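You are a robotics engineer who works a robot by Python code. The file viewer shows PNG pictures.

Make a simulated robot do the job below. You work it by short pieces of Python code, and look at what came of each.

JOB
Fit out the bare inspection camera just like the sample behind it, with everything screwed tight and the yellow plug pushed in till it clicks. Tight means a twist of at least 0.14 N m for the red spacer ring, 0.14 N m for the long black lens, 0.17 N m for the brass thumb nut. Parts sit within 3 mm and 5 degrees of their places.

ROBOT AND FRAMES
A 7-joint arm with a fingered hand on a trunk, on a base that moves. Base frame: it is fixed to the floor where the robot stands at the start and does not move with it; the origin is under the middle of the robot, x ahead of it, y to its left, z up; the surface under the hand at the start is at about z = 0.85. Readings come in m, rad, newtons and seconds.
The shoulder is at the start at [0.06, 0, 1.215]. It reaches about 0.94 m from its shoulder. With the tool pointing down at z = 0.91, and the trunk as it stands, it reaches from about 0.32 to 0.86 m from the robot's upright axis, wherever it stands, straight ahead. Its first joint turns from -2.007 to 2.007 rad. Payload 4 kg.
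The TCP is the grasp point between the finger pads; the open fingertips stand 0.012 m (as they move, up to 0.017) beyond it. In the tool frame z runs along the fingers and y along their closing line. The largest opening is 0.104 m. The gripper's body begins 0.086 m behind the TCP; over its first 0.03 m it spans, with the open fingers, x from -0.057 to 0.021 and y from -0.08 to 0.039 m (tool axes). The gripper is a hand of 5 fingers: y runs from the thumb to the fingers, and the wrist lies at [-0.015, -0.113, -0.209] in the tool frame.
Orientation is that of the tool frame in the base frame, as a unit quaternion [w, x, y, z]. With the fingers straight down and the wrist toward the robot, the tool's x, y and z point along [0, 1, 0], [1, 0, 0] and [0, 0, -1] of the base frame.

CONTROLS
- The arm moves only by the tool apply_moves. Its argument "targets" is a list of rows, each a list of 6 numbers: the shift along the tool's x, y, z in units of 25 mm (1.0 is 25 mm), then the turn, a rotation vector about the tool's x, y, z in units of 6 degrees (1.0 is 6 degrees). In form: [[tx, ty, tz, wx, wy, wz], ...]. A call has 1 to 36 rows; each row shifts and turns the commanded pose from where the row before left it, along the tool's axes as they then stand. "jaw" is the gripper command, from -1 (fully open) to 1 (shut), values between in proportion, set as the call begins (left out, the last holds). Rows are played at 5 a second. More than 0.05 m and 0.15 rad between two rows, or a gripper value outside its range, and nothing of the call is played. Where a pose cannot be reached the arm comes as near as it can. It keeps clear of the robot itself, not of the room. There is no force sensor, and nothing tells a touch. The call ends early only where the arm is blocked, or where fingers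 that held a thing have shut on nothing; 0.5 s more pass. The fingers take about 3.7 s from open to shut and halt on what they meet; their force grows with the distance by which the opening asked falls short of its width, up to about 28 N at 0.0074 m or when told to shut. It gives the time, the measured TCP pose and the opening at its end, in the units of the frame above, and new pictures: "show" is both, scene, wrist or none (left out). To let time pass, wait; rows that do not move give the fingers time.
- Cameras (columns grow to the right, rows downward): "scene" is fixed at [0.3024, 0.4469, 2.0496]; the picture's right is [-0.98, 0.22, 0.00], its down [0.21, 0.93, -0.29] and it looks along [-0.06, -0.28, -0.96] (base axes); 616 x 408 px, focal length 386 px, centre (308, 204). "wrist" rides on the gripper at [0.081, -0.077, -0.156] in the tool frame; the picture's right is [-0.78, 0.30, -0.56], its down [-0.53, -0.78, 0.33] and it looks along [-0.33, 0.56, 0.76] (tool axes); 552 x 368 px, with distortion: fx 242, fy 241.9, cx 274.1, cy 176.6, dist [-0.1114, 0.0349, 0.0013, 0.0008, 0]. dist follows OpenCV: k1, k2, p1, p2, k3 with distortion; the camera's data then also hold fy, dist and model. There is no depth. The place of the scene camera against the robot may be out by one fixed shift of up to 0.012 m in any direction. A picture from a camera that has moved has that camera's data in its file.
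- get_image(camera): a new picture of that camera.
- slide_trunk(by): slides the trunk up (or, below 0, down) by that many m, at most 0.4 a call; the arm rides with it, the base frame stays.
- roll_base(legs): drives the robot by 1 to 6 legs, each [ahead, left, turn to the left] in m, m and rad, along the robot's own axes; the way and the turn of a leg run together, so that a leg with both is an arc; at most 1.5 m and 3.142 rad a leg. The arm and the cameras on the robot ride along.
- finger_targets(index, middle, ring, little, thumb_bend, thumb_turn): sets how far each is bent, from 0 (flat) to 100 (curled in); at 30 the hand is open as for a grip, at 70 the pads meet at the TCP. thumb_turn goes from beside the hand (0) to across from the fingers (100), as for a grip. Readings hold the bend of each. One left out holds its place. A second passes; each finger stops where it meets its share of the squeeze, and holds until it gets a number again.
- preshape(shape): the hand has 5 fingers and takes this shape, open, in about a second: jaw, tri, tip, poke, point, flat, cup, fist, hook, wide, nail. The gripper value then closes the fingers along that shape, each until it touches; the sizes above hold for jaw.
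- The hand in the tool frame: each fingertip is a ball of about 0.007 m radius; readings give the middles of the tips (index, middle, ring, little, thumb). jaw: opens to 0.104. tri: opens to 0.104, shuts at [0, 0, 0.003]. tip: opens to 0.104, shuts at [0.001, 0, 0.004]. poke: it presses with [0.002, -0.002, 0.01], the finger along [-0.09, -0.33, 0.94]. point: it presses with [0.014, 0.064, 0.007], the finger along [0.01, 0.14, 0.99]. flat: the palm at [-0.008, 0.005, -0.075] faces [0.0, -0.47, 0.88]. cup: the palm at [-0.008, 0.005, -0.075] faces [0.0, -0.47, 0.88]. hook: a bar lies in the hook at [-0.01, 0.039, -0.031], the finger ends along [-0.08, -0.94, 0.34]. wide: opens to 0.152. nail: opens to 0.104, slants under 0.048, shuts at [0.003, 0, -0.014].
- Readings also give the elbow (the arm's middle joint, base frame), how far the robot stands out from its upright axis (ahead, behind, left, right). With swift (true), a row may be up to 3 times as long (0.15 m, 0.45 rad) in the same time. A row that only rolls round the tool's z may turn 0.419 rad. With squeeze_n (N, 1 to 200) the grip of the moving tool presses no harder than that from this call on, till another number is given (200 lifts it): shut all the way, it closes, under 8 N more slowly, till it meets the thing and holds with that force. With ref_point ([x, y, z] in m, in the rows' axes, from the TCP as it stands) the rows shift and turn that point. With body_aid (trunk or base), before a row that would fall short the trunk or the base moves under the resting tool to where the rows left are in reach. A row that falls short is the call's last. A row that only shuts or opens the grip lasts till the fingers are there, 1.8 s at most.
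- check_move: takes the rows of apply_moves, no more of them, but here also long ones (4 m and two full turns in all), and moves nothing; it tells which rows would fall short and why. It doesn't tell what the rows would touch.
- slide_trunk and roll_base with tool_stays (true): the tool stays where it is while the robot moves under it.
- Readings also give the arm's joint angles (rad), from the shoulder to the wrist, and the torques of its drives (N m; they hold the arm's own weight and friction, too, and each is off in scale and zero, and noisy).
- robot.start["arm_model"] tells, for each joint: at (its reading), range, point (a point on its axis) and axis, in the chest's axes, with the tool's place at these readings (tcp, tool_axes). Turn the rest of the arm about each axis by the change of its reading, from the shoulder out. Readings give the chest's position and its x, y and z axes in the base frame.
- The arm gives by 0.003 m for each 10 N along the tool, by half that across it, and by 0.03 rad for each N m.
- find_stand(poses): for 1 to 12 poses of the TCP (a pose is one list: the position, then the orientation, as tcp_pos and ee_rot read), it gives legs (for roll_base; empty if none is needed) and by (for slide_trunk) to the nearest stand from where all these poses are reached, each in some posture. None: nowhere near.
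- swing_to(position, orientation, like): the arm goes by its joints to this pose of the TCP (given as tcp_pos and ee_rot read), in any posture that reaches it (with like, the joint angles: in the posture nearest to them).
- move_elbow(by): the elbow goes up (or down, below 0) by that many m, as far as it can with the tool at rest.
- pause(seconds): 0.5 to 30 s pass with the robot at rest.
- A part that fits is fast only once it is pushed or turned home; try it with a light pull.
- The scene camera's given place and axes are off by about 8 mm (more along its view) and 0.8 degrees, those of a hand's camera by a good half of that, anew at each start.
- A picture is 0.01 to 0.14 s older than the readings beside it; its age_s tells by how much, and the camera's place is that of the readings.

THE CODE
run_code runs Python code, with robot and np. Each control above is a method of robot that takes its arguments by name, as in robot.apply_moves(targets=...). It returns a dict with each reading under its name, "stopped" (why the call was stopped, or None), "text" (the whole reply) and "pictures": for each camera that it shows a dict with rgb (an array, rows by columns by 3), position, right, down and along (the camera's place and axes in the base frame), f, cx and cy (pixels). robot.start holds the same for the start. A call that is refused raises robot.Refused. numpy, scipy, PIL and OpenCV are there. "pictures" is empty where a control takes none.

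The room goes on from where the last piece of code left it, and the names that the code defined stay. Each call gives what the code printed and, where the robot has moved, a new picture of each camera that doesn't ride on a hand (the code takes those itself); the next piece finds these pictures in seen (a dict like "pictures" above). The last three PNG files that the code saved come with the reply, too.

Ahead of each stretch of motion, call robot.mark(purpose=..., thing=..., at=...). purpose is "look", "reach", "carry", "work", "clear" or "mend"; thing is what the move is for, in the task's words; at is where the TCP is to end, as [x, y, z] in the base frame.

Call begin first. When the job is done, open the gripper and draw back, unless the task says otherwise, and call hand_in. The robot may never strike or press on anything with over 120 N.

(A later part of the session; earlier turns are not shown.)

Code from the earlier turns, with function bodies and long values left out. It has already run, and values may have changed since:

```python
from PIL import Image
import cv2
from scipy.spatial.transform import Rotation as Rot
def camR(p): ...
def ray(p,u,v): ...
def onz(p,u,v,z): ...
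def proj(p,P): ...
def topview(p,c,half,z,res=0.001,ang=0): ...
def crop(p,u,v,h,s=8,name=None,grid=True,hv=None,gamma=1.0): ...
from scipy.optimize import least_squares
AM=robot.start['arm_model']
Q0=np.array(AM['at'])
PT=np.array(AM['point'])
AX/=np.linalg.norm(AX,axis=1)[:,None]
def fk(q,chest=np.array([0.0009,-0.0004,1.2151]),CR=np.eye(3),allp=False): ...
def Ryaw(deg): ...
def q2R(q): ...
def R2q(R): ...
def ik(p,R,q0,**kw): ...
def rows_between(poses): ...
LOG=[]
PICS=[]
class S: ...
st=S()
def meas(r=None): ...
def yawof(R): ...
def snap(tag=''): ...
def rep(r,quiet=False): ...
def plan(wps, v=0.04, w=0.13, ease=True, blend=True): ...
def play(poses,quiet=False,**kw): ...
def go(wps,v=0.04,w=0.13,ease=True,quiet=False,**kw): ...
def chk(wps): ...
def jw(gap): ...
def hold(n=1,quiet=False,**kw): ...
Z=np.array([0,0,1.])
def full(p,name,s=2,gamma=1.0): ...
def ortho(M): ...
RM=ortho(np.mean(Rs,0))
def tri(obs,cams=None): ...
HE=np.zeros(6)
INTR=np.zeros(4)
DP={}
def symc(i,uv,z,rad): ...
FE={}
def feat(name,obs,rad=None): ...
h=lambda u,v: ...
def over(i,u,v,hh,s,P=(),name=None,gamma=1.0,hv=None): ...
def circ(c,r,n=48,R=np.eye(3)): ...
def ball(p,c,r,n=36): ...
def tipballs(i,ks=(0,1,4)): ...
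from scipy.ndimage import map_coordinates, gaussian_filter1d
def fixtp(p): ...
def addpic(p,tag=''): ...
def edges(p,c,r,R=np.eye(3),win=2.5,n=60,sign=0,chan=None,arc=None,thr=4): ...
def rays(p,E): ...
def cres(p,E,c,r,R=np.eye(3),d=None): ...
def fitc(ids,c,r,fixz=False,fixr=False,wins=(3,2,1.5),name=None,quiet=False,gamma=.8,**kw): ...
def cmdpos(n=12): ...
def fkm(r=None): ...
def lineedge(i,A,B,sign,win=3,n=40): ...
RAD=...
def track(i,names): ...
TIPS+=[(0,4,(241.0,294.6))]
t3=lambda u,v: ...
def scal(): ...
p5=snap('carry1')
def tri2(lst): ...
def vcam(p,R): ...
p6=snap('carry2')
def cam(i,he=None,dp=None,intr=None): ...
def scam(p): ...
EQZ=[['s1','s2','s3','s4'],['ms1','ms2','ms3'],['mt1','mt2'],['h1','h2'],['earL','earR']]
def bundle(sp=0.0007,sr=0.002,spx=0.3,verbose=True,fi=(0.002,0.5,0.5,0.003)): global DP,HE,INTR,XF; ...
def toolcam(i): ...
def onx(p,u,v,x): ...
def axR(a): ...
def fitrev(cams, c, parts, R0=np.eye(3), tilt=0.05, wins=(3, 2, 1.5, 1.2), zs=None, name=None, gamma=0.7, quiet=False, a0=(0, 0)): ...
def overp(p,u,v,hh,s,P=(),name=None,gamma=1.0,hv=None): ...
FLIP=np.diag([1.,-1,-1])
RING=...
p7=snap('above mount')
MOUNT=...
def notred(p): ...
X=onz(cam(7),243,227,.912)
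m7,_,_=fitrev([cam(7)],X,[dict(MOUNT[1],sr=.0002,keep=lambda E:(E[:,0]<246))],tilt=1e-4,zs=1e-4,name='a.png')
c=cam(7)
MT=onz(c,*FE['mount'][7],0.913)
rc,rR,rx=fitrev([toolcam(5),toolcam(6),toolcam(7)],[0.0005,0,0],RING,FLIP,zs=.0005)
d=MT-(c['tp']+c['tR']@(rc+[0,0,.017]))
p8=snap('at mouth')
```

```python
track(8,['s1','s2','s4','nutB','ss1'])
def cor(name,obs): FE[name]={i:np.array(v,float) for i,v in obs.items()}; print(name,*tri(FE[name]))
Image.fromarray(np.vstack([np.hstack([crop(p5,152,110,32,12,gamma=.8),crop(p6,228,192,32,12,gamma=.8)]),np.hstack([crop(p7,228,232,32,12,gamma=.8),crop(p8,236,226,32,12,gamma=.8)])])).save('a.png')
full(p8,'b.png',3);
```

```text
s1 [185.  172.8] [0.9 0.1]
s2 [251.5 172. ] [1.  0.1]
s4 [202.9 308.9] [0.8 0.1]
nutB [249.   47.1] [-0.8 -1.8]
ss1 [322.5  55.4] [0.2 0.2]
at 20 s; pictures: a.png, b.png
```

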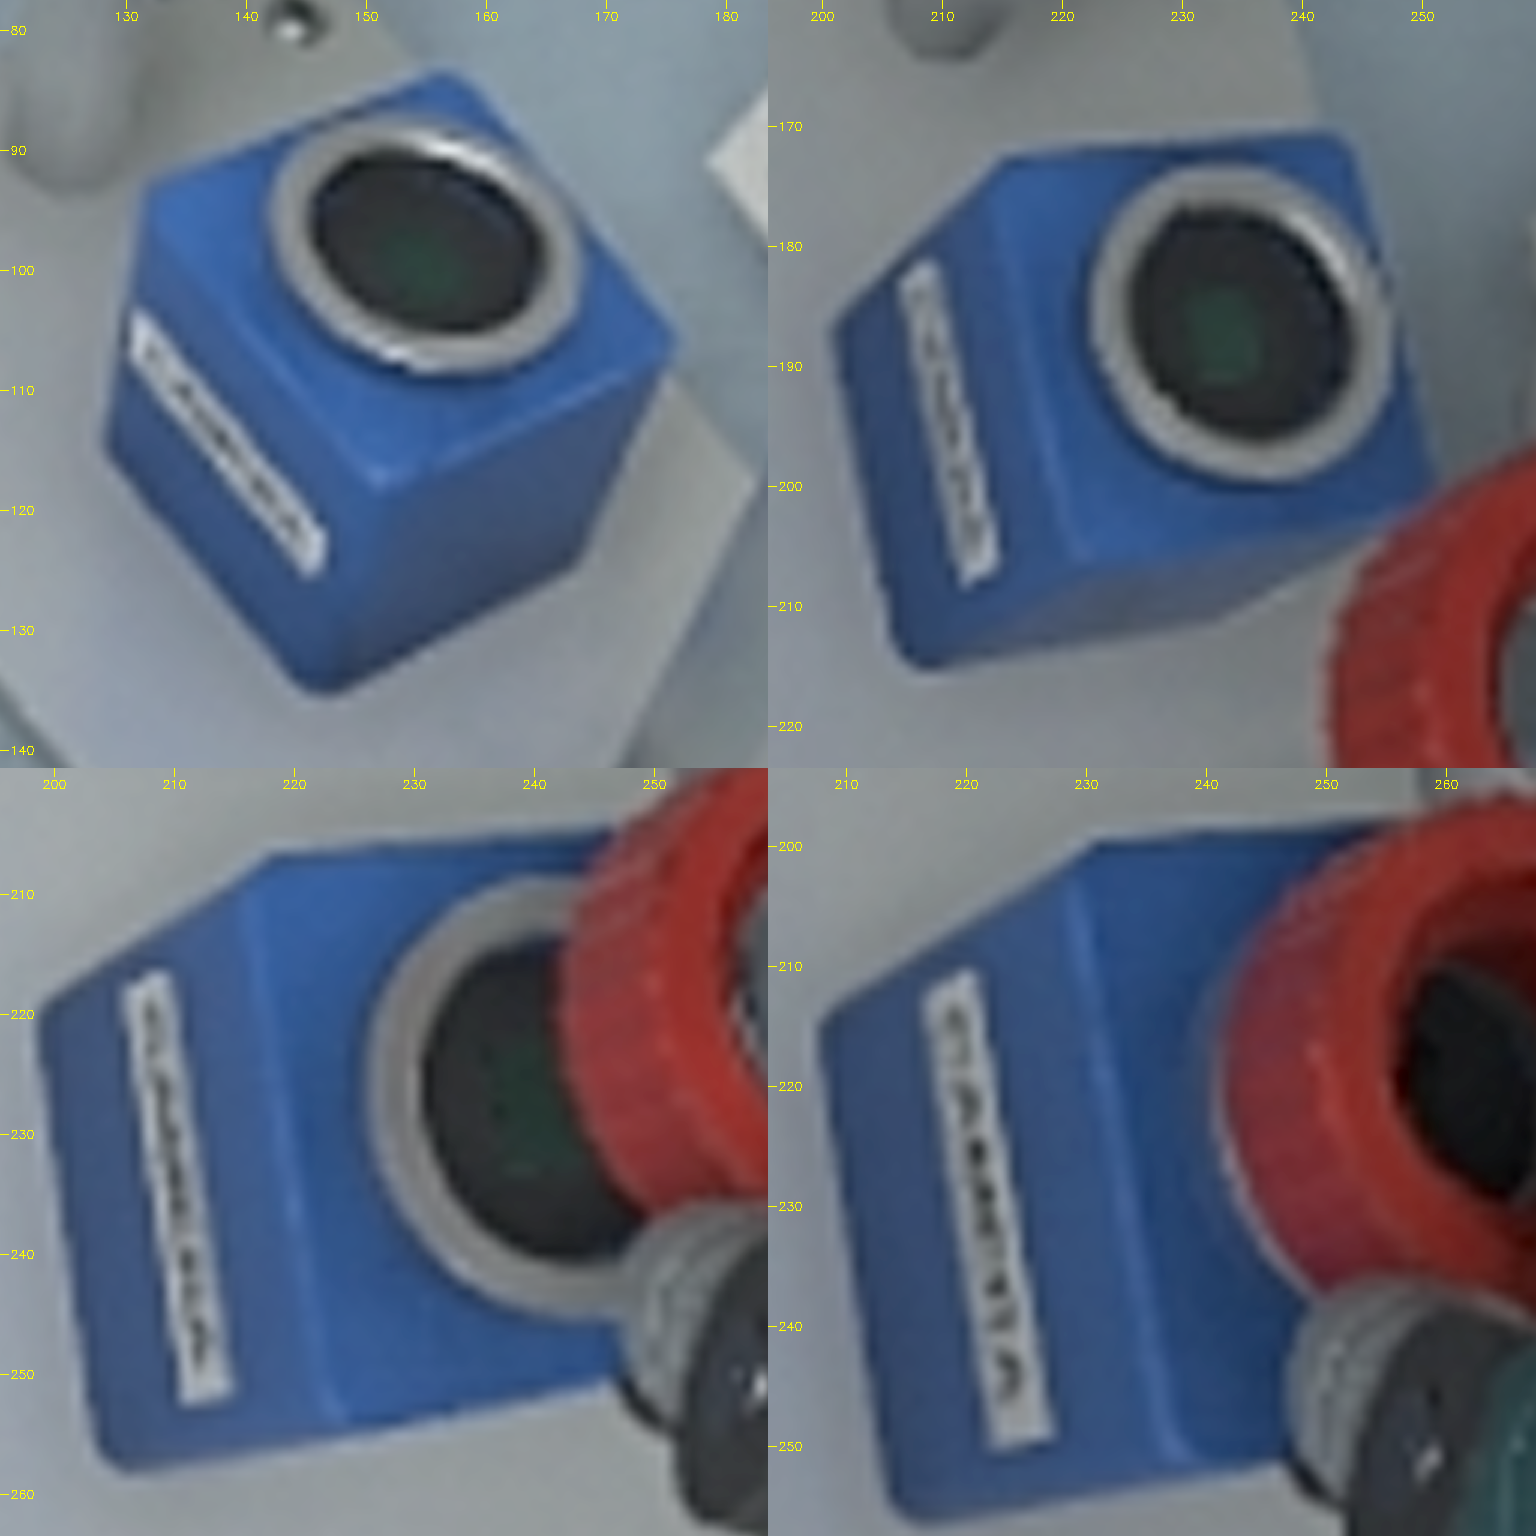

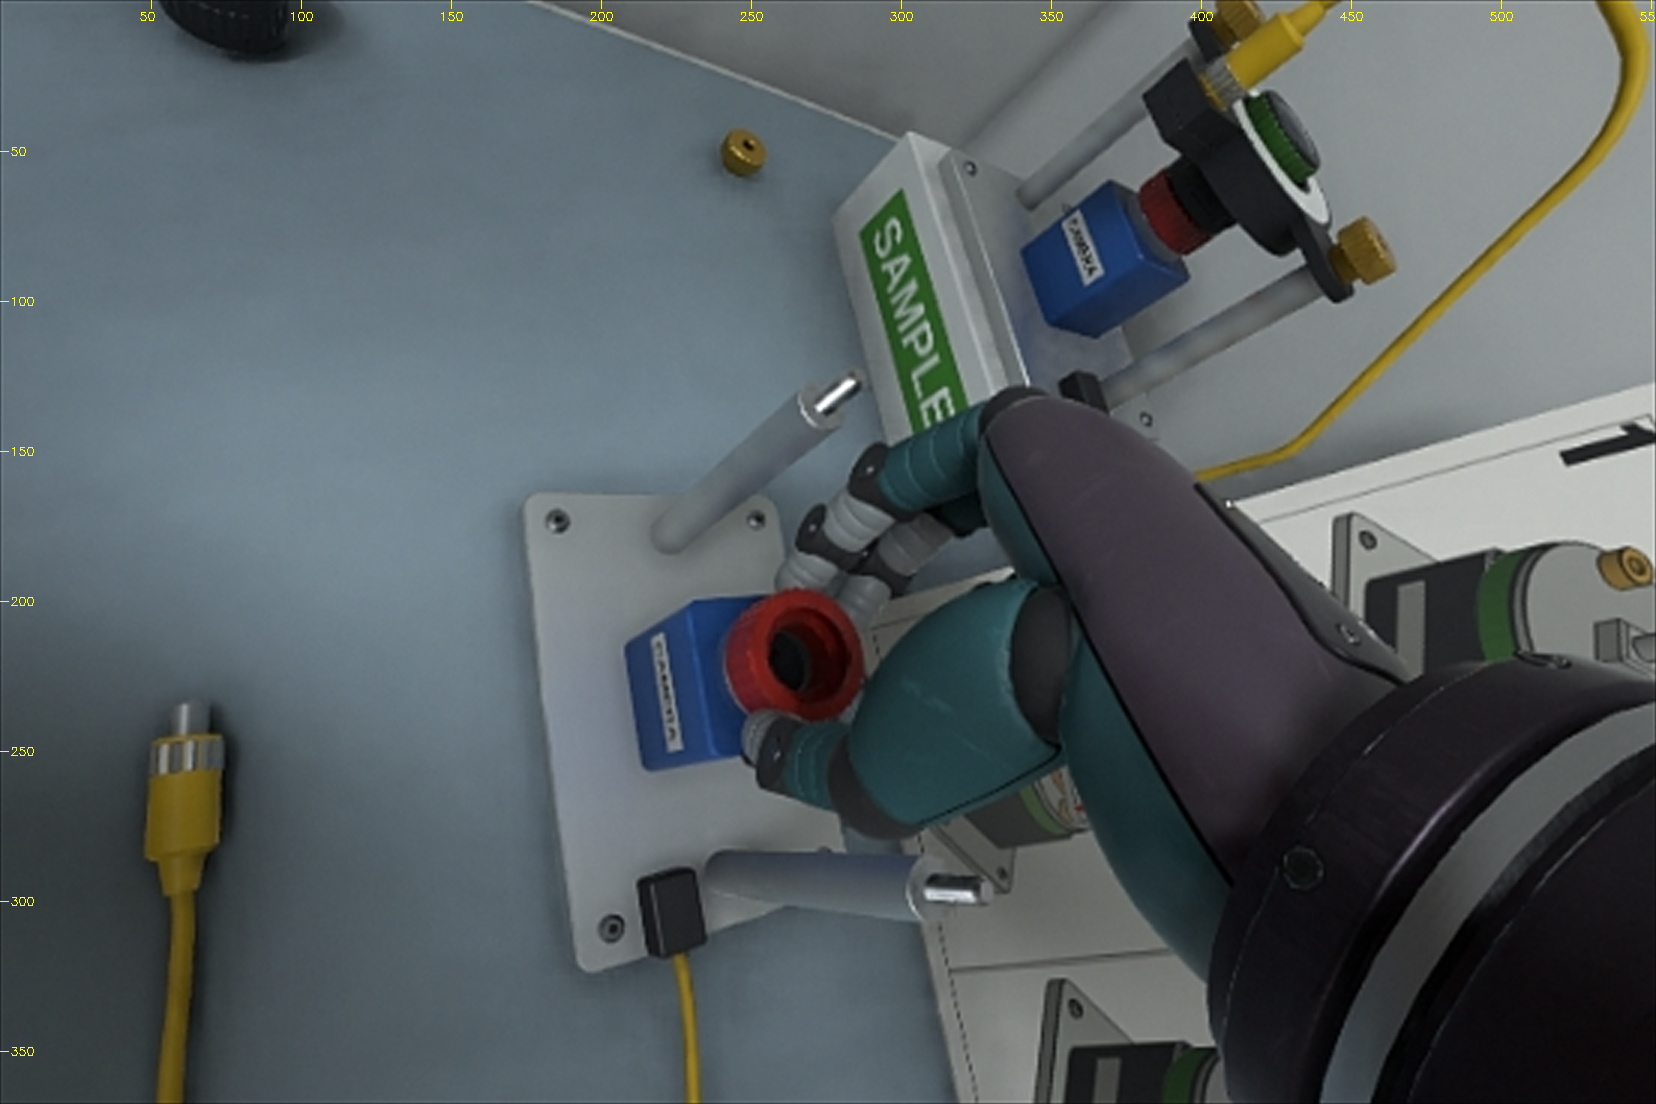

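```python
FP=dict(cx=.2795,cy=.3383,th=np.radians(35.2),z0=.8575,a=.05,b=.075,t=.008,w=.022,z1=.908,z2=.913,ro=.0172,ri=.013,d=.058,rp=.006,z3=.956,rs=.003,z4=.974)
FS=dict(cx=.01,cy=.01,th=.03,z0=.0015,a=.003,b=.003,t=.001,w=.002,z1=.004,z2=.004,ro=.001,ri=.001,d=.002,rp=.001,z3=.005,rs=.0005,z4=.003)
def fixprims(m,o):
    u=np.array([np.cos(m['th']),np.sin(m['th']),0]); v=np.array([-u[1],u[0],0]); C=np.array([m['cx'],m['cy'],0]); out={}
    def seg(n,A,B,k,m0=.12): t=np.linspace(m0,1-m0,k)[:,None]; out[n]=(A+(B-A)*t,np.tile((B-A)/np.linalg.norm(B-A),(k,1)))
    def arc(n,c,r,a0,a1,k):
        b=np.arctan2(*(o-c)[[1,0]]); a=b+np.radians(np.linspace(a0,a1,k)); out[n]=(c+r*np.c_[np.cos(a),np.sin(a),0*a],np.c_[-np.sin(a),np.cos(a),0*a])
    for nm,(n,t,hn,ht) in dict(f=(-u,v,m['a'],m['b']),b=(u,v,m['a'],m['b']),l=(v,u,m['b'],m['a']),r=(-v,u,m['b'],m['a'])).items():
        if (o-C)@n<hn-.003: seg('pl'+nm,C+n*hn-t*ht+Z*m['z0'],C+n*hn+t*ht+Z*m['z0'],16)
        w=m['w']
        if (o-C)@n<w-.003: seg('ct'+nm,C+n*w-t*w+Z*m['z1'],C+n*w+t*w+Z*m['z1'],10)
        elif (o-C)@n>w+.003: seg('cb'+nm,C+n*w-t*w+Z*m['z0'],C+n*w+t*w+Z*m['z0'],10)
    arc('mi',C+Z*m['z2'],m['ri'],0,350,30); arc('mo',C+Z*m['z2'],m['ro'],0,350,30)
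    for nm,s in (('L',1),('R',-1)):
        c=C+v*s*m['d']; e=np.cross(Z,o-c); e/=np.linalg.norm(e)
        for k in (1,-1):
            seg('p%s%d'%(nm,k),c+e*k*m['rp']+Z*m['z0'],c+e*k*m['rp']+Z*m['z3'],14,.05)
            seg('s%s%d'%(nm,k),c+e*k*m['rs']+Z*m['z3'],c+e*k*m['rs']+Z*m['z4'],6)
        arc('sh'+nm,c+Z*m['z3'],m['rp'],-140,140,14); arc('pb'+nm,c+Z*m['z0'],m['rp'],-70,70,7); arc('st'+nm,c+Z*m['z4'],m['rs'],-60,60,4)
    return out
HANDPOLY=np.array([(255,200),(264,168),(284,143),(325,126),(365,130),(470,215),(552,222),(552,368),(400,368),(350,255),(305,284),(272,272),(245,265),(243,235),(240,215)],np.int32)
def inpoly(P,poly): return np.array([cv2.pointPolygonTest(np.array(poly,np.float32),(float(x),float(y)),False)>=0 for x,y in P])
def occl(m,o,X):
    u=np.array([np.cos(m['th']),np.sin(m['th']),0]); v=np.array([-u[1],u[0],0]); C=np.array([m['cx'],m['cy'],0]); D=o-X; D/=np.linalg.norm(D,axis=1)[:,None]
    Q=X[:,None]+np.arange(.012,.15,.002)[None,:,None]*D[:,None]-C; a,b,z=Q@u,Q@v,Q[...,2]
    return ((abs(a)<m['w']+.001)&(abs(b)<m['w']+.001)&(z<m['z2']-.001)&((abs((X-C)@u)>.024)|(abs((X-C)@v)>.024))[:,None]).any(1)
def search(p,X,T,win,thr=3.5):
    P=proj(p,X); Tn=proj(p,X+1e-5*T)-P; N=np.c_[Tn[:,1],-Tn[:,0]]; N/=np.linalg.norm(N,axis=1)[:,None]
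    s=np.arange(-win-1,win+1.01,.25); Q=P[:,None]+s[None,:,None]*N[:,None]
    pr=cv2.remap(p['rgb'].astype(np.float32),Q[...,0].astype(np.float32),Q[...,1].astype(np.float32),cv2.INTER_CUBIC,borderMode=cv2.BORDER_REPLICATE)
    g=np.linalg.norm(gaussian_filter1d(pr,2,axis=1,order=1)*4,axis=2)/1.7; j=g[:,4:-4].argmax(1)+4; k=np.arange(len(P))
    a,b,c=g[k,j-1],g[k,j],g[k,j+1]; ok=(b>thr)&(b>=a)&(b>=c); d=.5*(a-c)/(a-2*b+c-1e-9); E=P+N*(s[j]+np.clip(d,-1,1)*.25)[:,None]
    ok&=(E[:,0]>2)&(E[:,0]<549)&(E[:,1]>2)&(E[:,1]<365); return E,N,ok
MASK={}
def fixedges(i,m,win,p=None,skip=()):
    p=p or cam(i); out={}
    for n,(X,T) in fixprims(m,p['position']).items():
        if any(n.startswith(s) for s in skip): continue
        E,N,ok=search(p,X,T,win); ok&=~occl(m,p['position'],X)
        for poly in MASK.get(i,[HANDPOLY]): ok&=~inpoly(E,poly)
        if ok.any(): out[n]=(E[ok],N[ok],ok)
    return out
def fixres(p,m,ed,o0):
    pr=fixprims(m,o0); X=np.vstack([pr[n][0][ok] for n,(E,N,ok) in ed.items()]); E=np.vstack([e[0] for e in ed.values()]); N=np.vstack([e[1] for e in ed.values()])
    return np.sum((proj(p,X)-E)*N,1)
def rob(e,s): return np.sign(e)*s*np.sqrt(np.log1p((e/s)**2))
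def prior_mu(i): return .5*np.r_[PICS[i]['tp_read']-PICS[i]['tp'],Rot.from_matrix(PICS[i]['tR']@RM@ortho(camR(PICS[i])).T).as_rotvec()]
SKIP={}
def bundle2(fids,wins=(2.5,1.5,1.2),sp=.0007,sr=.0025,verbose=True):
    global HE,INTR,XF
    names=[n for n in FE if len(FE[n])>1]; ids=sorted({i for n in names for i in FE[n]}|set(fids)); keys=list(FP); f0=np.array([FP0[k] for k in keys]); fs=np.array([FS[k] for k in keys])
    byi={i:([k for k,n in enumerate(names) if i in FE[n]],np.array([FE[n][i] for n in names if i in FE[n]])) for i in ids}
    mu=np.array([prior_mu(i) for i in ids]); sig=np.array([sp]*3+[sr]*3); nk=len(keys); o1=10+nk; o2=o1+6*len(ids)
    x=np.r_[HE,INTR,[FP[k] for k in keys],np.concatenate([DP.get(i,prior_mu(i)) for i in ids]),np.array([XF.get(n,tri(FE[n])[0]) for n in names]).ravel()]
    for win in wins:
        m=dict(zip(keys,x[10:o1])); cs={i:cam(i,x[:6],x[o1+6*ids.index(i):o1+6*ids.index(i)+6],x[6:10]) for i in fids}; ED={i:fixedges(i,m,win,cs[i],SKIP.get(i,())) for i in fids}; cache={}
        def f(x):
            he=x[:6];it=x[6:10];m=dict(zip(keys,x[10:o1]));dp=x[o1:o2].reshape(-1,6);X=x[o2:].reshape(-1,3); r=[]
            for j,i in enumerate(ids):
                ks,uv=byi[i]; key=(i,x[:o1].tobytes(),dp[j].tobytes(),X[ks].tobytes())
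                if key not in cache:
                    p=cam(i,he,dp[j],it); e=[np.zeros(0)]
                    if ks: e.append(rob((proj(p,X[ks])-uv).ravel(),1.)/.35)
                    if i in fids: e.append(rob(fixres(p,m,ED[i],cs[i]['position']),win/3)/.6)
                    cache[key]=np.concatenate(e)
                r.append(cache[key])
            key=x[:10].tobytes()
            if key not in cache:
                e=[]
                for i,k,uv in TIPS: p=cam(i,he,np.zeros(6),it); e.append((proj(p,p['tp']+p['tR']@p['tips'][k])[0]-uv)/.6)
                cache[key]=np.concatenate(e)
            r.append(cache[key])
            for g in EQZ:
                z=np.array([X[names.index(n),2] for n in g if n in names]); r.append((z-z.mean())/.0003)
            return np.concatenate(r+[he[:3]/.004,he[3:]/.008,it/np.array((0.002,0.5,0.5,0.003)),((dp-mu)/sig).ravel(),(x[10:o1]-f0)/fs])
        s=least_squares(f,x,x_scale='jac',max_nfev=8); x=s.x
    HE=x[:6].copy();INTR=x[6:10].copy();FP.update(zip(keys,x[10:o1]));DP.update({i:x[o1+6*j:o1+6*j+6].copy() for j,i in enumerate(ids)}); XF=dict(zip(names,x[o2:].reshape(-1,3)))
    sd=np.sqrt(np.diag(np.linalg.inv(s.jac.T@s.jac))); print('HE',(HE*1e3).round(1),'+-',(sd[:6]*1e3).round(1),'intr',INTR)
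    print({k:'%.1f+-%.1f'%(FP[k]*1e3,e*1e3) for k,e in zip(keys,sd[10:o1])})
    if verbose:
        for i in ids: print(' dp',i,((DP[i]-prior_mu(i))*1e3).round(1),cam(i)['tp'])
def showfix(i,name,u=245,v=230,hh=110,s=5,gamma=.8):
    p=cam(i); ed=fixedges(i,FP,1.2,skip=SKIP.get(i,())); return overp(p,u,v,hh,s,[np.vstack([a for a,b in fixprims(FP,p['position']).values()]),p['position']+rays(p,np.vstack([e[0] for e in ed.values()]))],name,gamma)
FP0=dict(FP)
import time; t0=time.time()
bundle2([5,6,7,8]); print(time.time()-t0)
Image.fromarray(np.hstack([showfix(7,None,hh=100,s=4),showfix(8,None,u=250,v=220,hh=100,s=4)])).save('a.png')
Image.fromarray(np.hstack([showfix(5,None,145,100,80,5),showfix(6,None,220,190,80,5)])).save('b.png')
def mountc(): return np.array([FP['cx'],FP['cy'],FP['z2']])
rc,rR,rx=fitrev([toolcam(8)],[0.0005,0,0],RING[:3],FLIP,zs=.0005)
c=cam(8); print('mount in tool',c['tR'].T@(mountc()-c['tp']))
```

```text
HE [-3.5 -0.6 -0.7  0.6 -3.4 -3.3] +- [0.5 0.5 0.8 2.2 2.  2.5] intr [-0.0015 -0.1939  0.017   0.0013]
{'cx': '278.9+-0.6', 'cy': '337.9+-0.6', 'th': '616.6+-2.7', 'z0': '857.4+-1.1', 'a': '49.4+-0.4', 'b': '74.4+-0.3', 't': '8.0+-1.0', 'w': '21.9+-0.2', 'z1': '908.3+-1.1', 'z2': '914.2+-1.0', 'ro': '17.0+-0.1', 'ri': '12.9+-0.1', 'd': '58.0+-0.2', 'rp': '7.0+-0.1', 'z3': '958.3+-0.8', 'rs': '2.2+-0.1', 'z4': '975.4+-0.8'}
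 dp 0 [-0.6 -0.3 -0.3 -1.4  3.   2.3] [ 0.4243 -0.1997  1.1785]
 dp 1 [-0.5 -0.4 -0.1 -1.2 -0.2  0.5] [ 0.4493 -0.1684  1.0599]
 dp 2 [ 0.4  0.8  0.  -0.7 -0.2  0.6] [ 0.4724 -0.1445  0.9606]
 dp 3 [ 0.2  0.1 -0.2  0.5  0.9 -2.5] [ 0.4676 -0.147   0.8846]
 dp 5 [0.2 0.4 1.1 1.7 0.7 0.4] [0.3305 0.1404 1.0535]
 dp 6 [ 0.4 -0.4  0.4 -0.8 -0.   1.4] [0.2841 0.2748 1.0139]
 dp 7 [ 0.2 -0.1 -0.9  1.  -0.   1.1] [0.2799 0.3378 0.9577]
 dp 8 [-0.3  0.  -0.2  1.   1.1 -1.7] [0.2791 0.3375 0.931 ]
5.447255849838257
rev c [ 0.0005  0.0001 -0.    ] +- [0.5 0.5 0.5] axis [ 0.004 -0.016 -1.   ] +- [0.035 0.033] dz [  0.  -12.8  -0. ] r [17.8 17.8 12.8] mad 0.10 n 79
mount in tool [0.0001 0.0004 0.0168]
at 20 s; pictures: a.png, b.png
```

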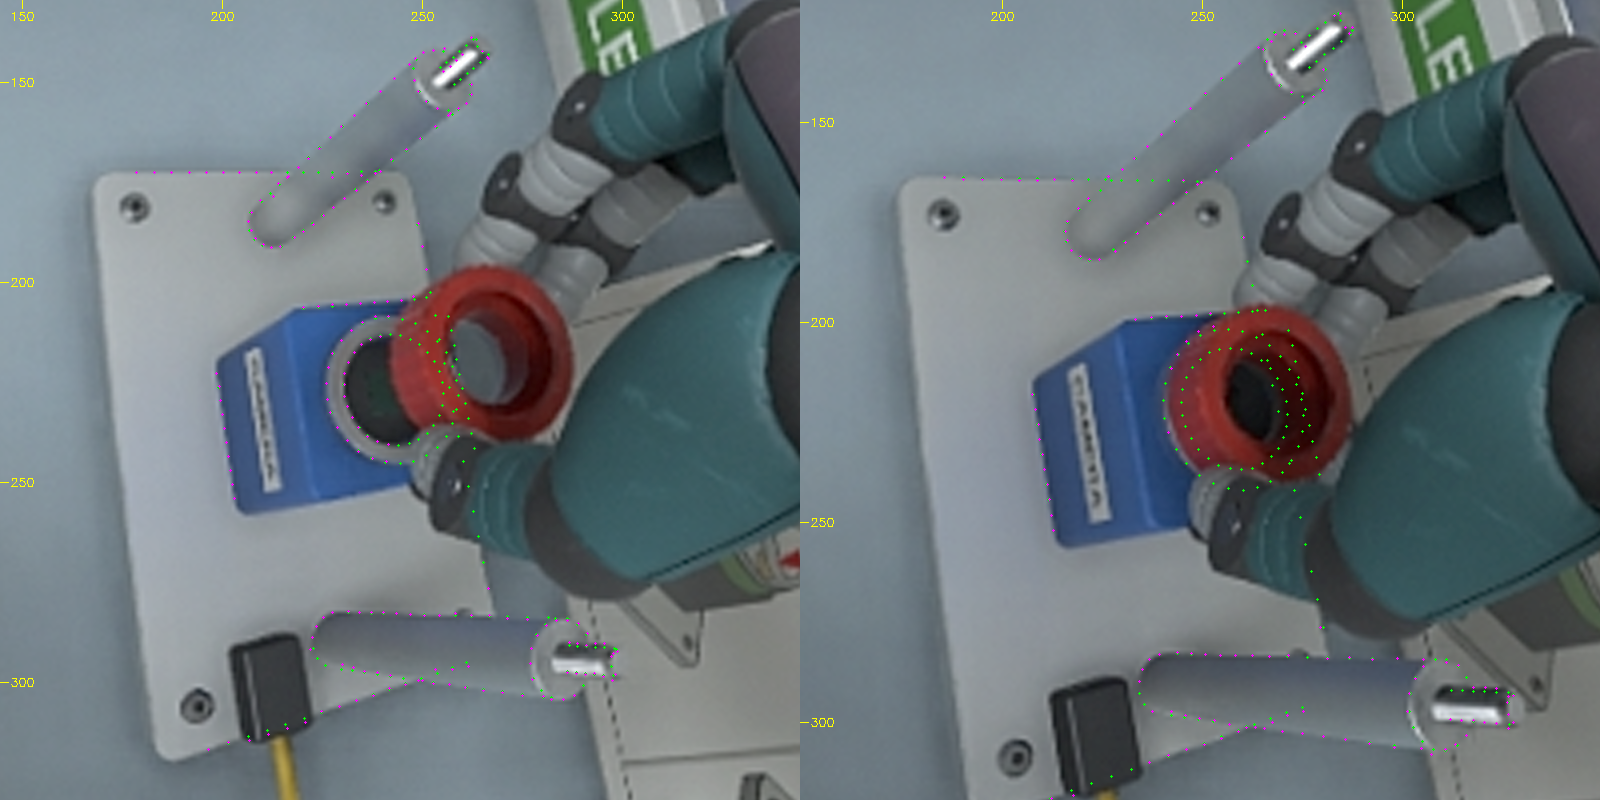

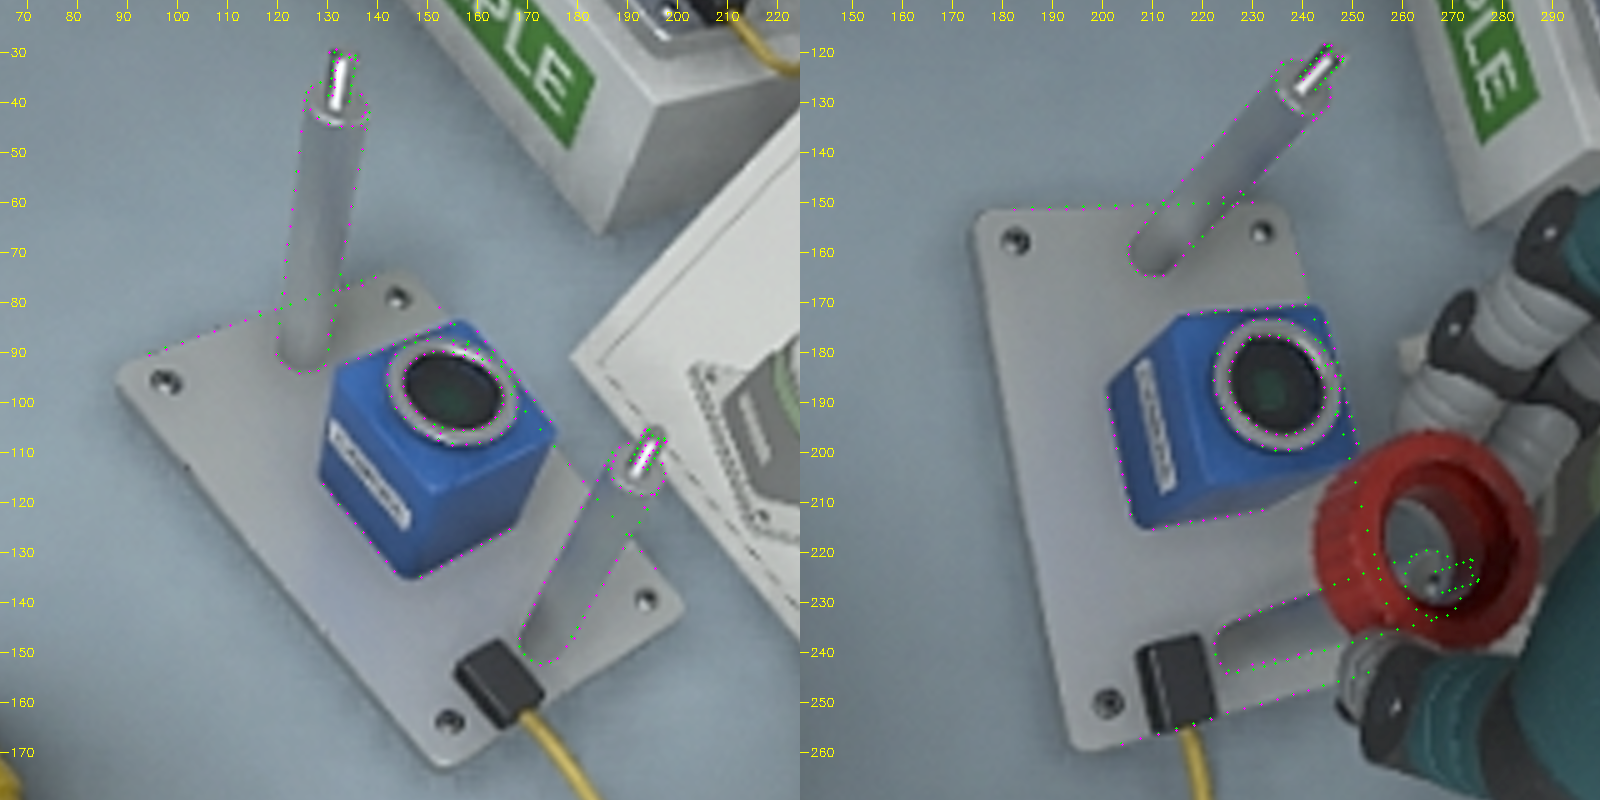

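```python
def locate(i=None,wins=(3,2,1.2),quiet=False):
    i=len(PICS)-1 if i is None else i; mu=prior_mu(i); x=mu.copy(); sig=np.array([.0007]*3+[.0025]*3)
    for win in wins:
        c=cam(i,dp=x); ed=fixedges(i,FP,win,c,SKIP.get(i,()))
        s=least_squares(lambda y:np.r_[rob(fixres(cam(i,dp=y),FP,ed,c['position']),win/3)/.6,(y-mu)/sig],x,x_scale=1e-3); x=s.x
    DP[i]=x; c=cam(i)
    if not quiet: print('loc',i,c['tp'],'-cmd',((c['tp']-PICS[i]['cp'])*1e3).round(1),'yaw %.2f'%yawof(c['tR']),'z',c['tR'][:,2].round(3),'n',len(s.fun)-6,'mad %.2f'%(np.median(abs(s.fun[:-6]))*.6),'mount in tool',((c['tR'].T@(mountc()-c['tp']))*1e3).round(1))
    return c
robot.mark(purpose='work',thing='red spacer ring',at=[0.279,0.338,0.928])
go([(st.cp+[0,0,-.003],st.cR)],v=0.0015,ease=False); p9=snap('in mouth'); locate()
rc,rR,rx=fitrev([toolcam(9)],[0.0005,0,0],RING[:3],FLIP,zs=.0005); print(st.r['text'])
Image.fromarray(np.hstack([crop(p8,258,222,35,12,gamma=.8),crop(p9,258,222,35,12,gamma=.8)])).save('a.png')
```

```text
t 20.9 p [0.2786 0.3364 0.9292] yaw 89.8 dp(mm) [-2.2 -0.2  3.4] dR(mrad) [ 2.  2. -4.] gap 0.0274 bend [60.0, 61.0, 100.0, 100.0, 58.0, 100.0] tq [0.56, -11.5, 2.29, -3.36, -0.18, -0.39, -0.17] 
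pic 9 in mouth
loc 9 [0.2791 0.3376 0.9301] -cmd [-1.7  1.   4.3] yaw 89.85 z [-0.003  0.003 -1.   ] n 157 mad 0.16 mount in tool [ 0.1  0.2 15.9]
rev c [ 0.0001  0.0005 -0.0001] +- [0.5 0.5 0.5] axis [ 0.008 -0.006 -1.   ] +- [0.037 0.033] dz [  0.  -13.4  -0. ] r [17.8  17.8  12.78] mad 0.12 n 80
clock: 20.9
tcp_pos: [0.2786, 0.3364, 0.9292]
ee_rot: [-0.001, 0.002, 1.0, 0.001]
finger_gap: 0.0274
shape: tri
bend: [60.0, 61.0, 100.0, 100.0, 58.0, 100.0]
fingertips: [[0.0091, 0.0196, 0.0042], [-0.009, 0.0188, 0.0033], [-0.0248, -0.0041, -0.0656], [-0.0361, -0.0054, -0.0696], [-0.0004, -0.0239, 0.0032]]
joint angles: [-0.283, 0.815, 0.534, 2.155, -0.798, -0.202, -0.161]
joint torques: [0.56, -11.5, 2.29, -3.36, -0.18, -0.39, -0.17]
elbow: [0.3036, 0.0716, 1.4543]
joints allow a turn about the tool's z of: [6.283, -3.491]
trunk travel left (down, up): [-0.795, 0.195]
robot x, y, heading: [-0.001, -0.0035, 0.0]
stands out: [0.385, 0.276, 0.395, 0.276]
chest position: [0.0001, 0.0012, 1.2135]
chest axes: [[1.0, -0.0001, -0.0007], [0.0001, 1.0, -0.0008], [0.0007, 0.0008, 1.0]]
at 21 s; pictures: scene, a.png
```

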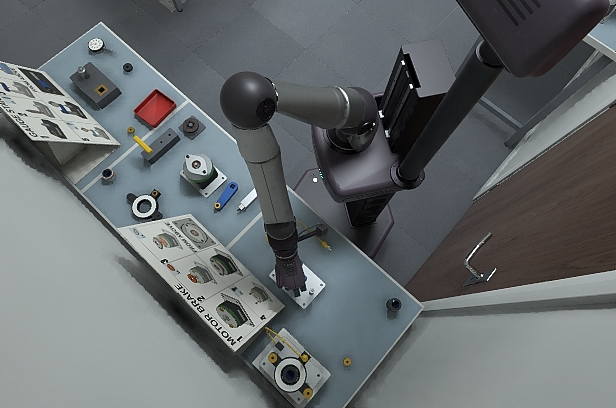

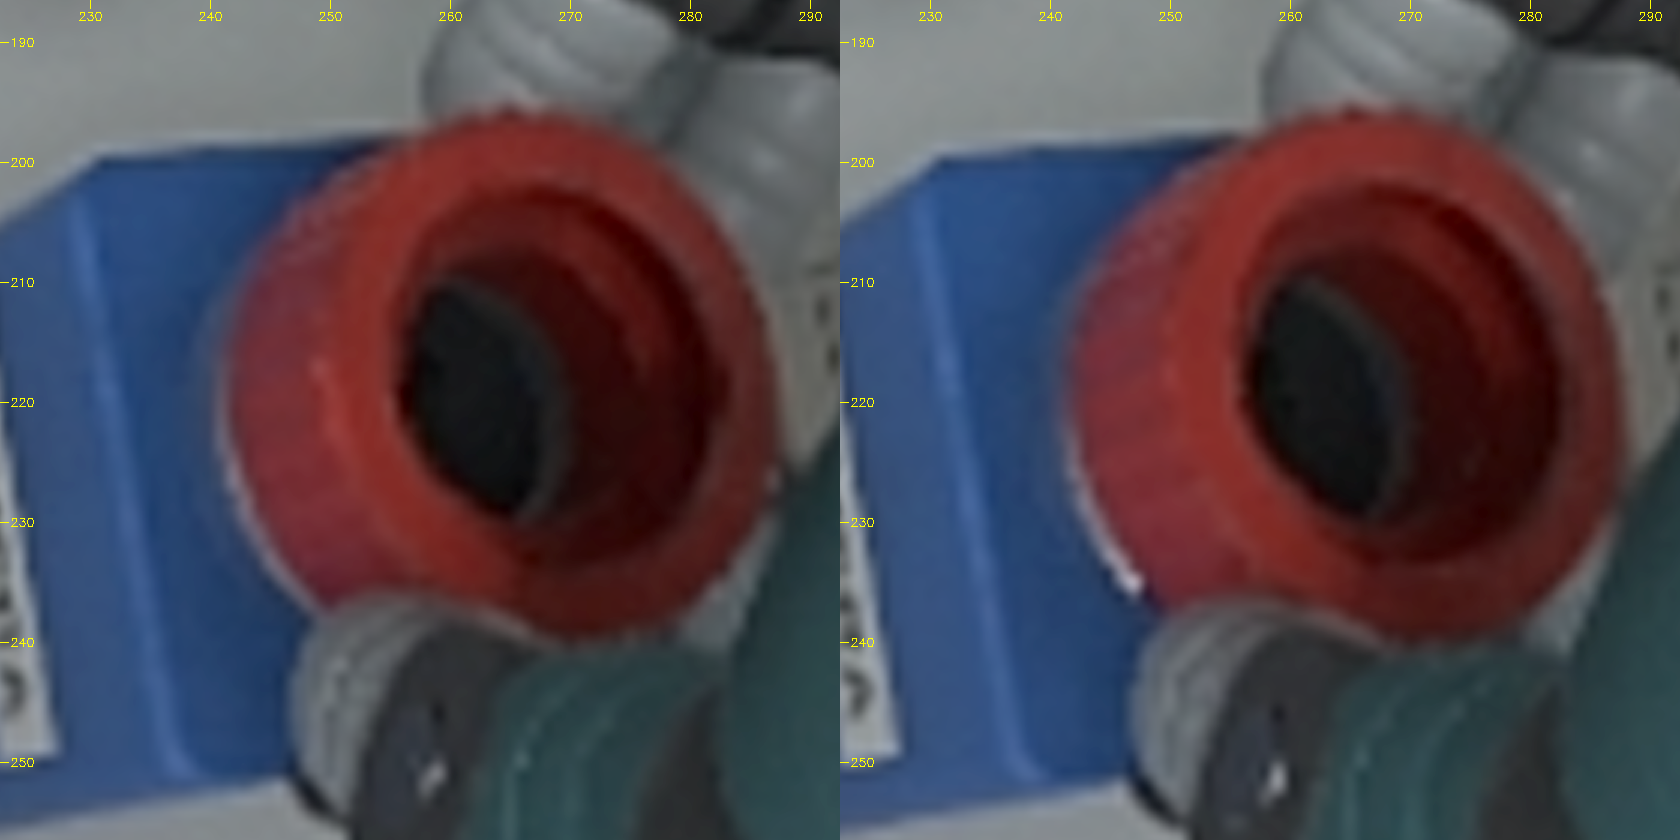

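```python
def jac(r):
    q=np.array(r['joint angles']); R=np.eye(3); t=np.zeros(3); P=[];A=[]
    for i in range(7):
        P.append(R@PT[i]+t); A.append(R@AX[i]); Ri=Rot.from_rotvec(AX[i]*(q[i]-Q0[i])).as_matrix(); t=t+R@(PT[i]-Ri@PT[i]); R=R@Ri
    p=R@np.array(AM['tcp'])+t; P=np.array(P);A=np.array(A); return np.c_[np.cross(A,p-P),A]
def turn(y1,dz=0,w=0.16,dxy=(0,0),ref=(0,0,0),**kw):
    y0=yawof(st.cR); y0=getattr(st,'y',y0)+((y0-getattr(st,'y',y0)+180)%360-180); n=max(1,int(abs(y1-y0)//20)+1); c=st.cp+st.cR@np.array(ref); wps=[]
    for f in np.arange(1,n+1)/n:
        R=Ryaw(y0+(y1-y0)*f); wps.append((c+np.array([dxy[0],dxy[1],dz])*f-R@np.array(ref),R))
    st.y=y1; return play(plan(wps,w=w,blend=False),**kw)
turn(-18,dz=0,w=0.14); p10=snap('stroke1'); locate()
rc,rR,rx=fitrev([toolcam(10)],[0.0005,0,0],RING[:3],FLIP,zs=.001,name='b.png'); c=cam(10); print('ring top',c['tp']+c['tR']@rc, st.r['fingertips'])
showfix(10,'a.png',u=250,v=215,hh=130,s=4);
```

```text
t 24.5 p [0.2771 0.335  0.9296] yaw -17.7 dp(mm) [-3.7 -1.6  3.8] dR(mrad) [-4.9 -3.5  6. ] gap 0.0275 bend [60.0, 61.0, 100.0, 100.0, 58.0, 100.0] tq [-0.21, -13.96, 0.54, -5.12, -0.49, 0.6, 0.11] 
pic 10 stroke1
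loc 10 [0.2788 0.338  0.9293] -cmd [-1.9  1.4  3.5] yaw -17.65 z [ 0.006 -0.002 -1.   ] n 93 mad 0.27 mount in tool [-0.1 -0.  15.1]
rev c [-0.0011  0.0004 -0.0006] +- [0.7 0.6 0.8] axis [ 0.007 -0.022 -1.   ] +- [0.035 0.034] dz [  0.  -13.3  -0. ] r [17.8  17.8  12.85] mad 0.13 n 78
ring top [0.2789 0.3368 0.9298] [[0.0087, 0.0191, 0.0032], [-0.0095, 0.0198, 0.0028], [-0.0248, -0.0041, -0.0656], [-0.0361, -0.0054, -0.0696], [-0.0004, -0.0239, 0.0032]]
at 25 s; pictures: scene, b.png, a.png
```

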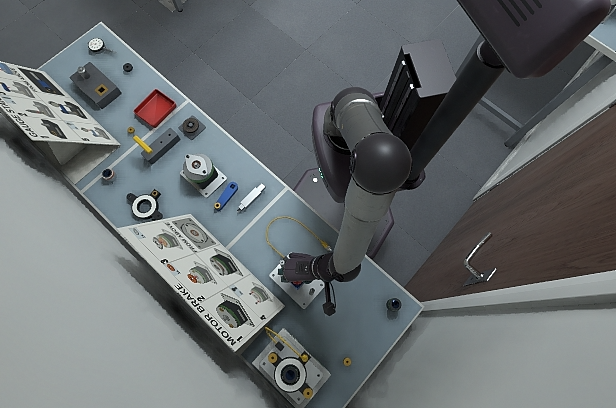

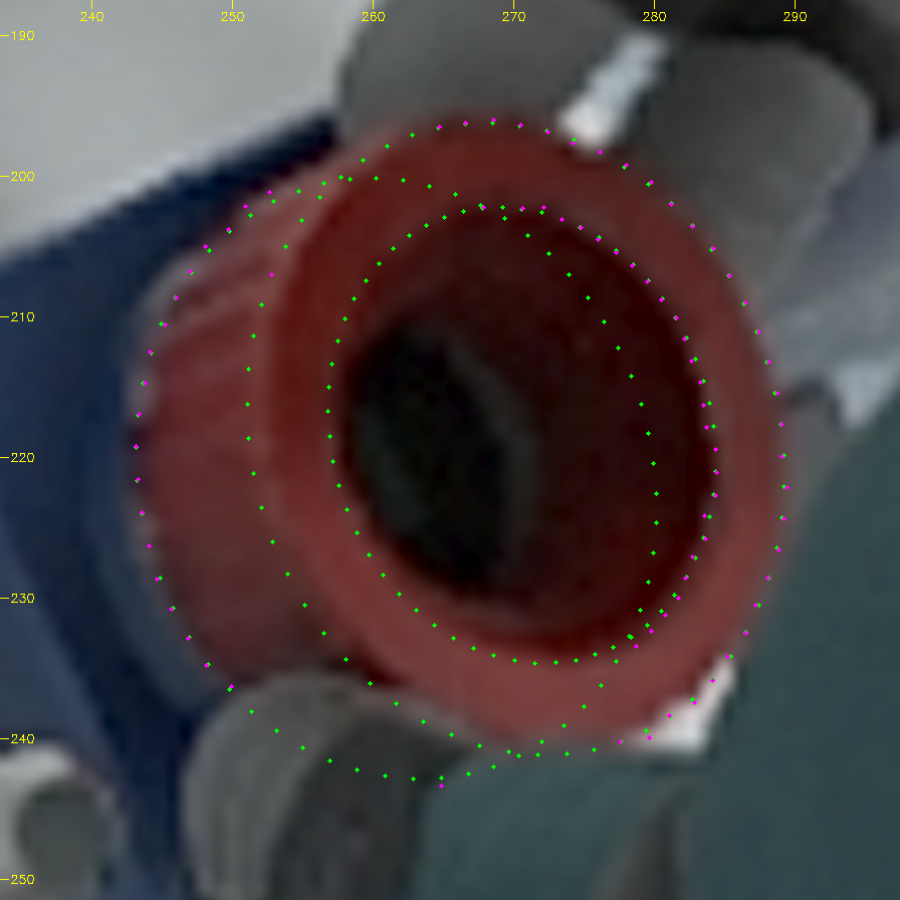

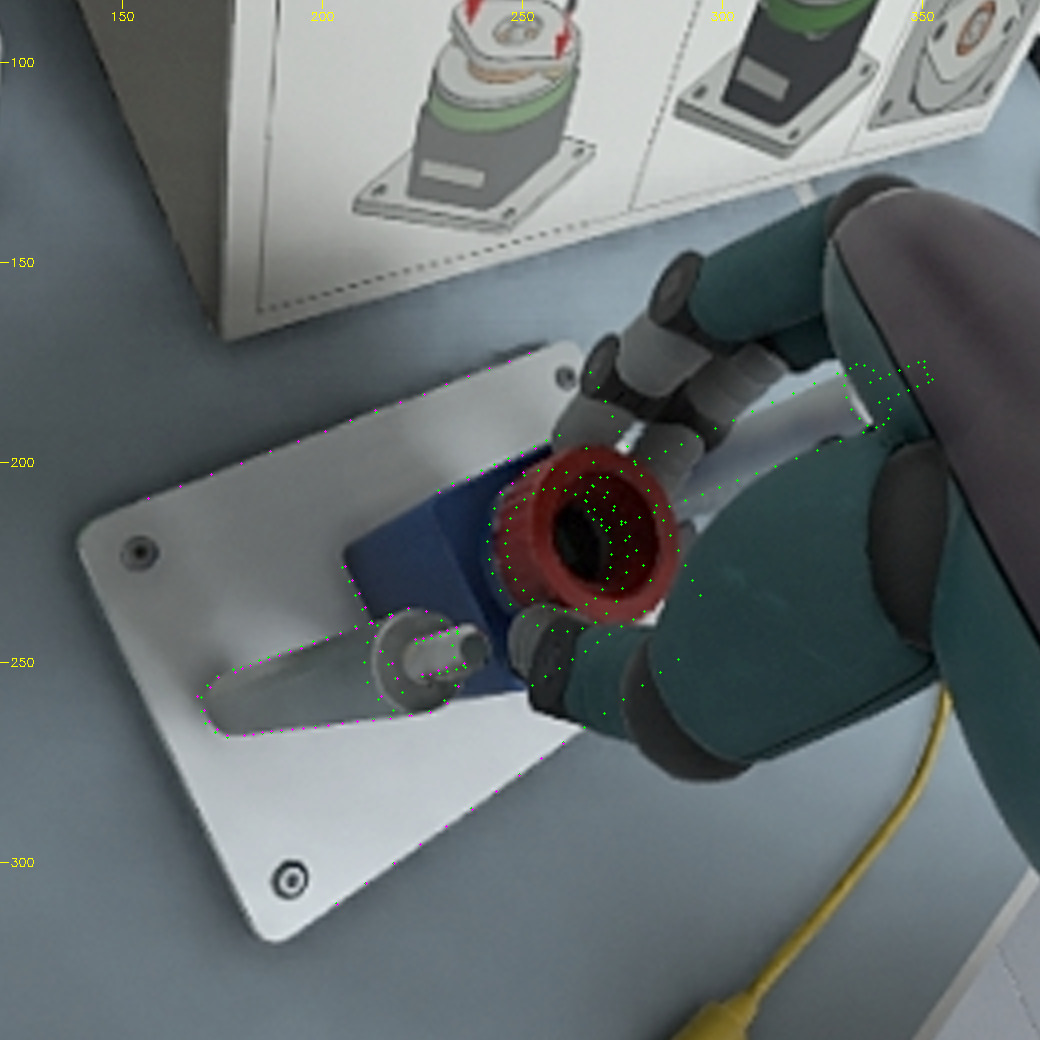

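```python
track(10,['s1','s2','s3'])
for i in (7,8,9,10): SKIP[i]=('mi','mo') if i>7 else ()
FS['rs']=.001
bundle2([5,6,7,8,9,10])
for i in (8,9,10):
    rc,rR,rx=fitrev([cam(i)],mountc()+[0,0,.016],[RING[0],dict(RING[1],dz=-.0128,sdz=1e-6),dict(RING[2],r=.0128,sr=1e-6)],tilt=.001,zs=.003); print('   off',((rc-mountc())*1e3).round(1))
for l in LOG: print(l['clock'],l['joint torques'],l['joint angles'])
print(jac(st.r))
```

```text
s1 [191.2 304.8] [ 1.1 -0.3]
s2 [151.6 222.3] [-1.  -0.3]
s3 [498.1 214.2] [ 0.2 -0.1]
Traceback (most recent call last):
  File "code26", line 5, in <module>
    bundle2([5,6,7,8,9,10])
    ~~~~~~~^^^^^^^^^^^^^^^^
  File "code23", line 77, in bundle2
    s=least_squares(f,x,x_scale='jac',max_nfev=8); x=s.x
  File "code23", line 65, in f
    if i in fids: e.append(rob(fixres(p,m,ED[i],cs[i]['position']),win/3)/.6)
                               ~~~~~~^^^^^^^^^^^^^^^^^^^^^^^^^^^^^
  File "code23", line 45, in fixres
    pr=fixprims(m,o0); X=np.vstack([pr[n][0][ok] for n,(E,N,ok) in ed.items()]); E=np.vstack([e[0] for e in ed.values()]); N=np.vstack([e[1] for e in ed.values()])
                                    ~~^^^
KeyError: 'plr'
at 25 s; pictures: none, as the robot has not moved
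```

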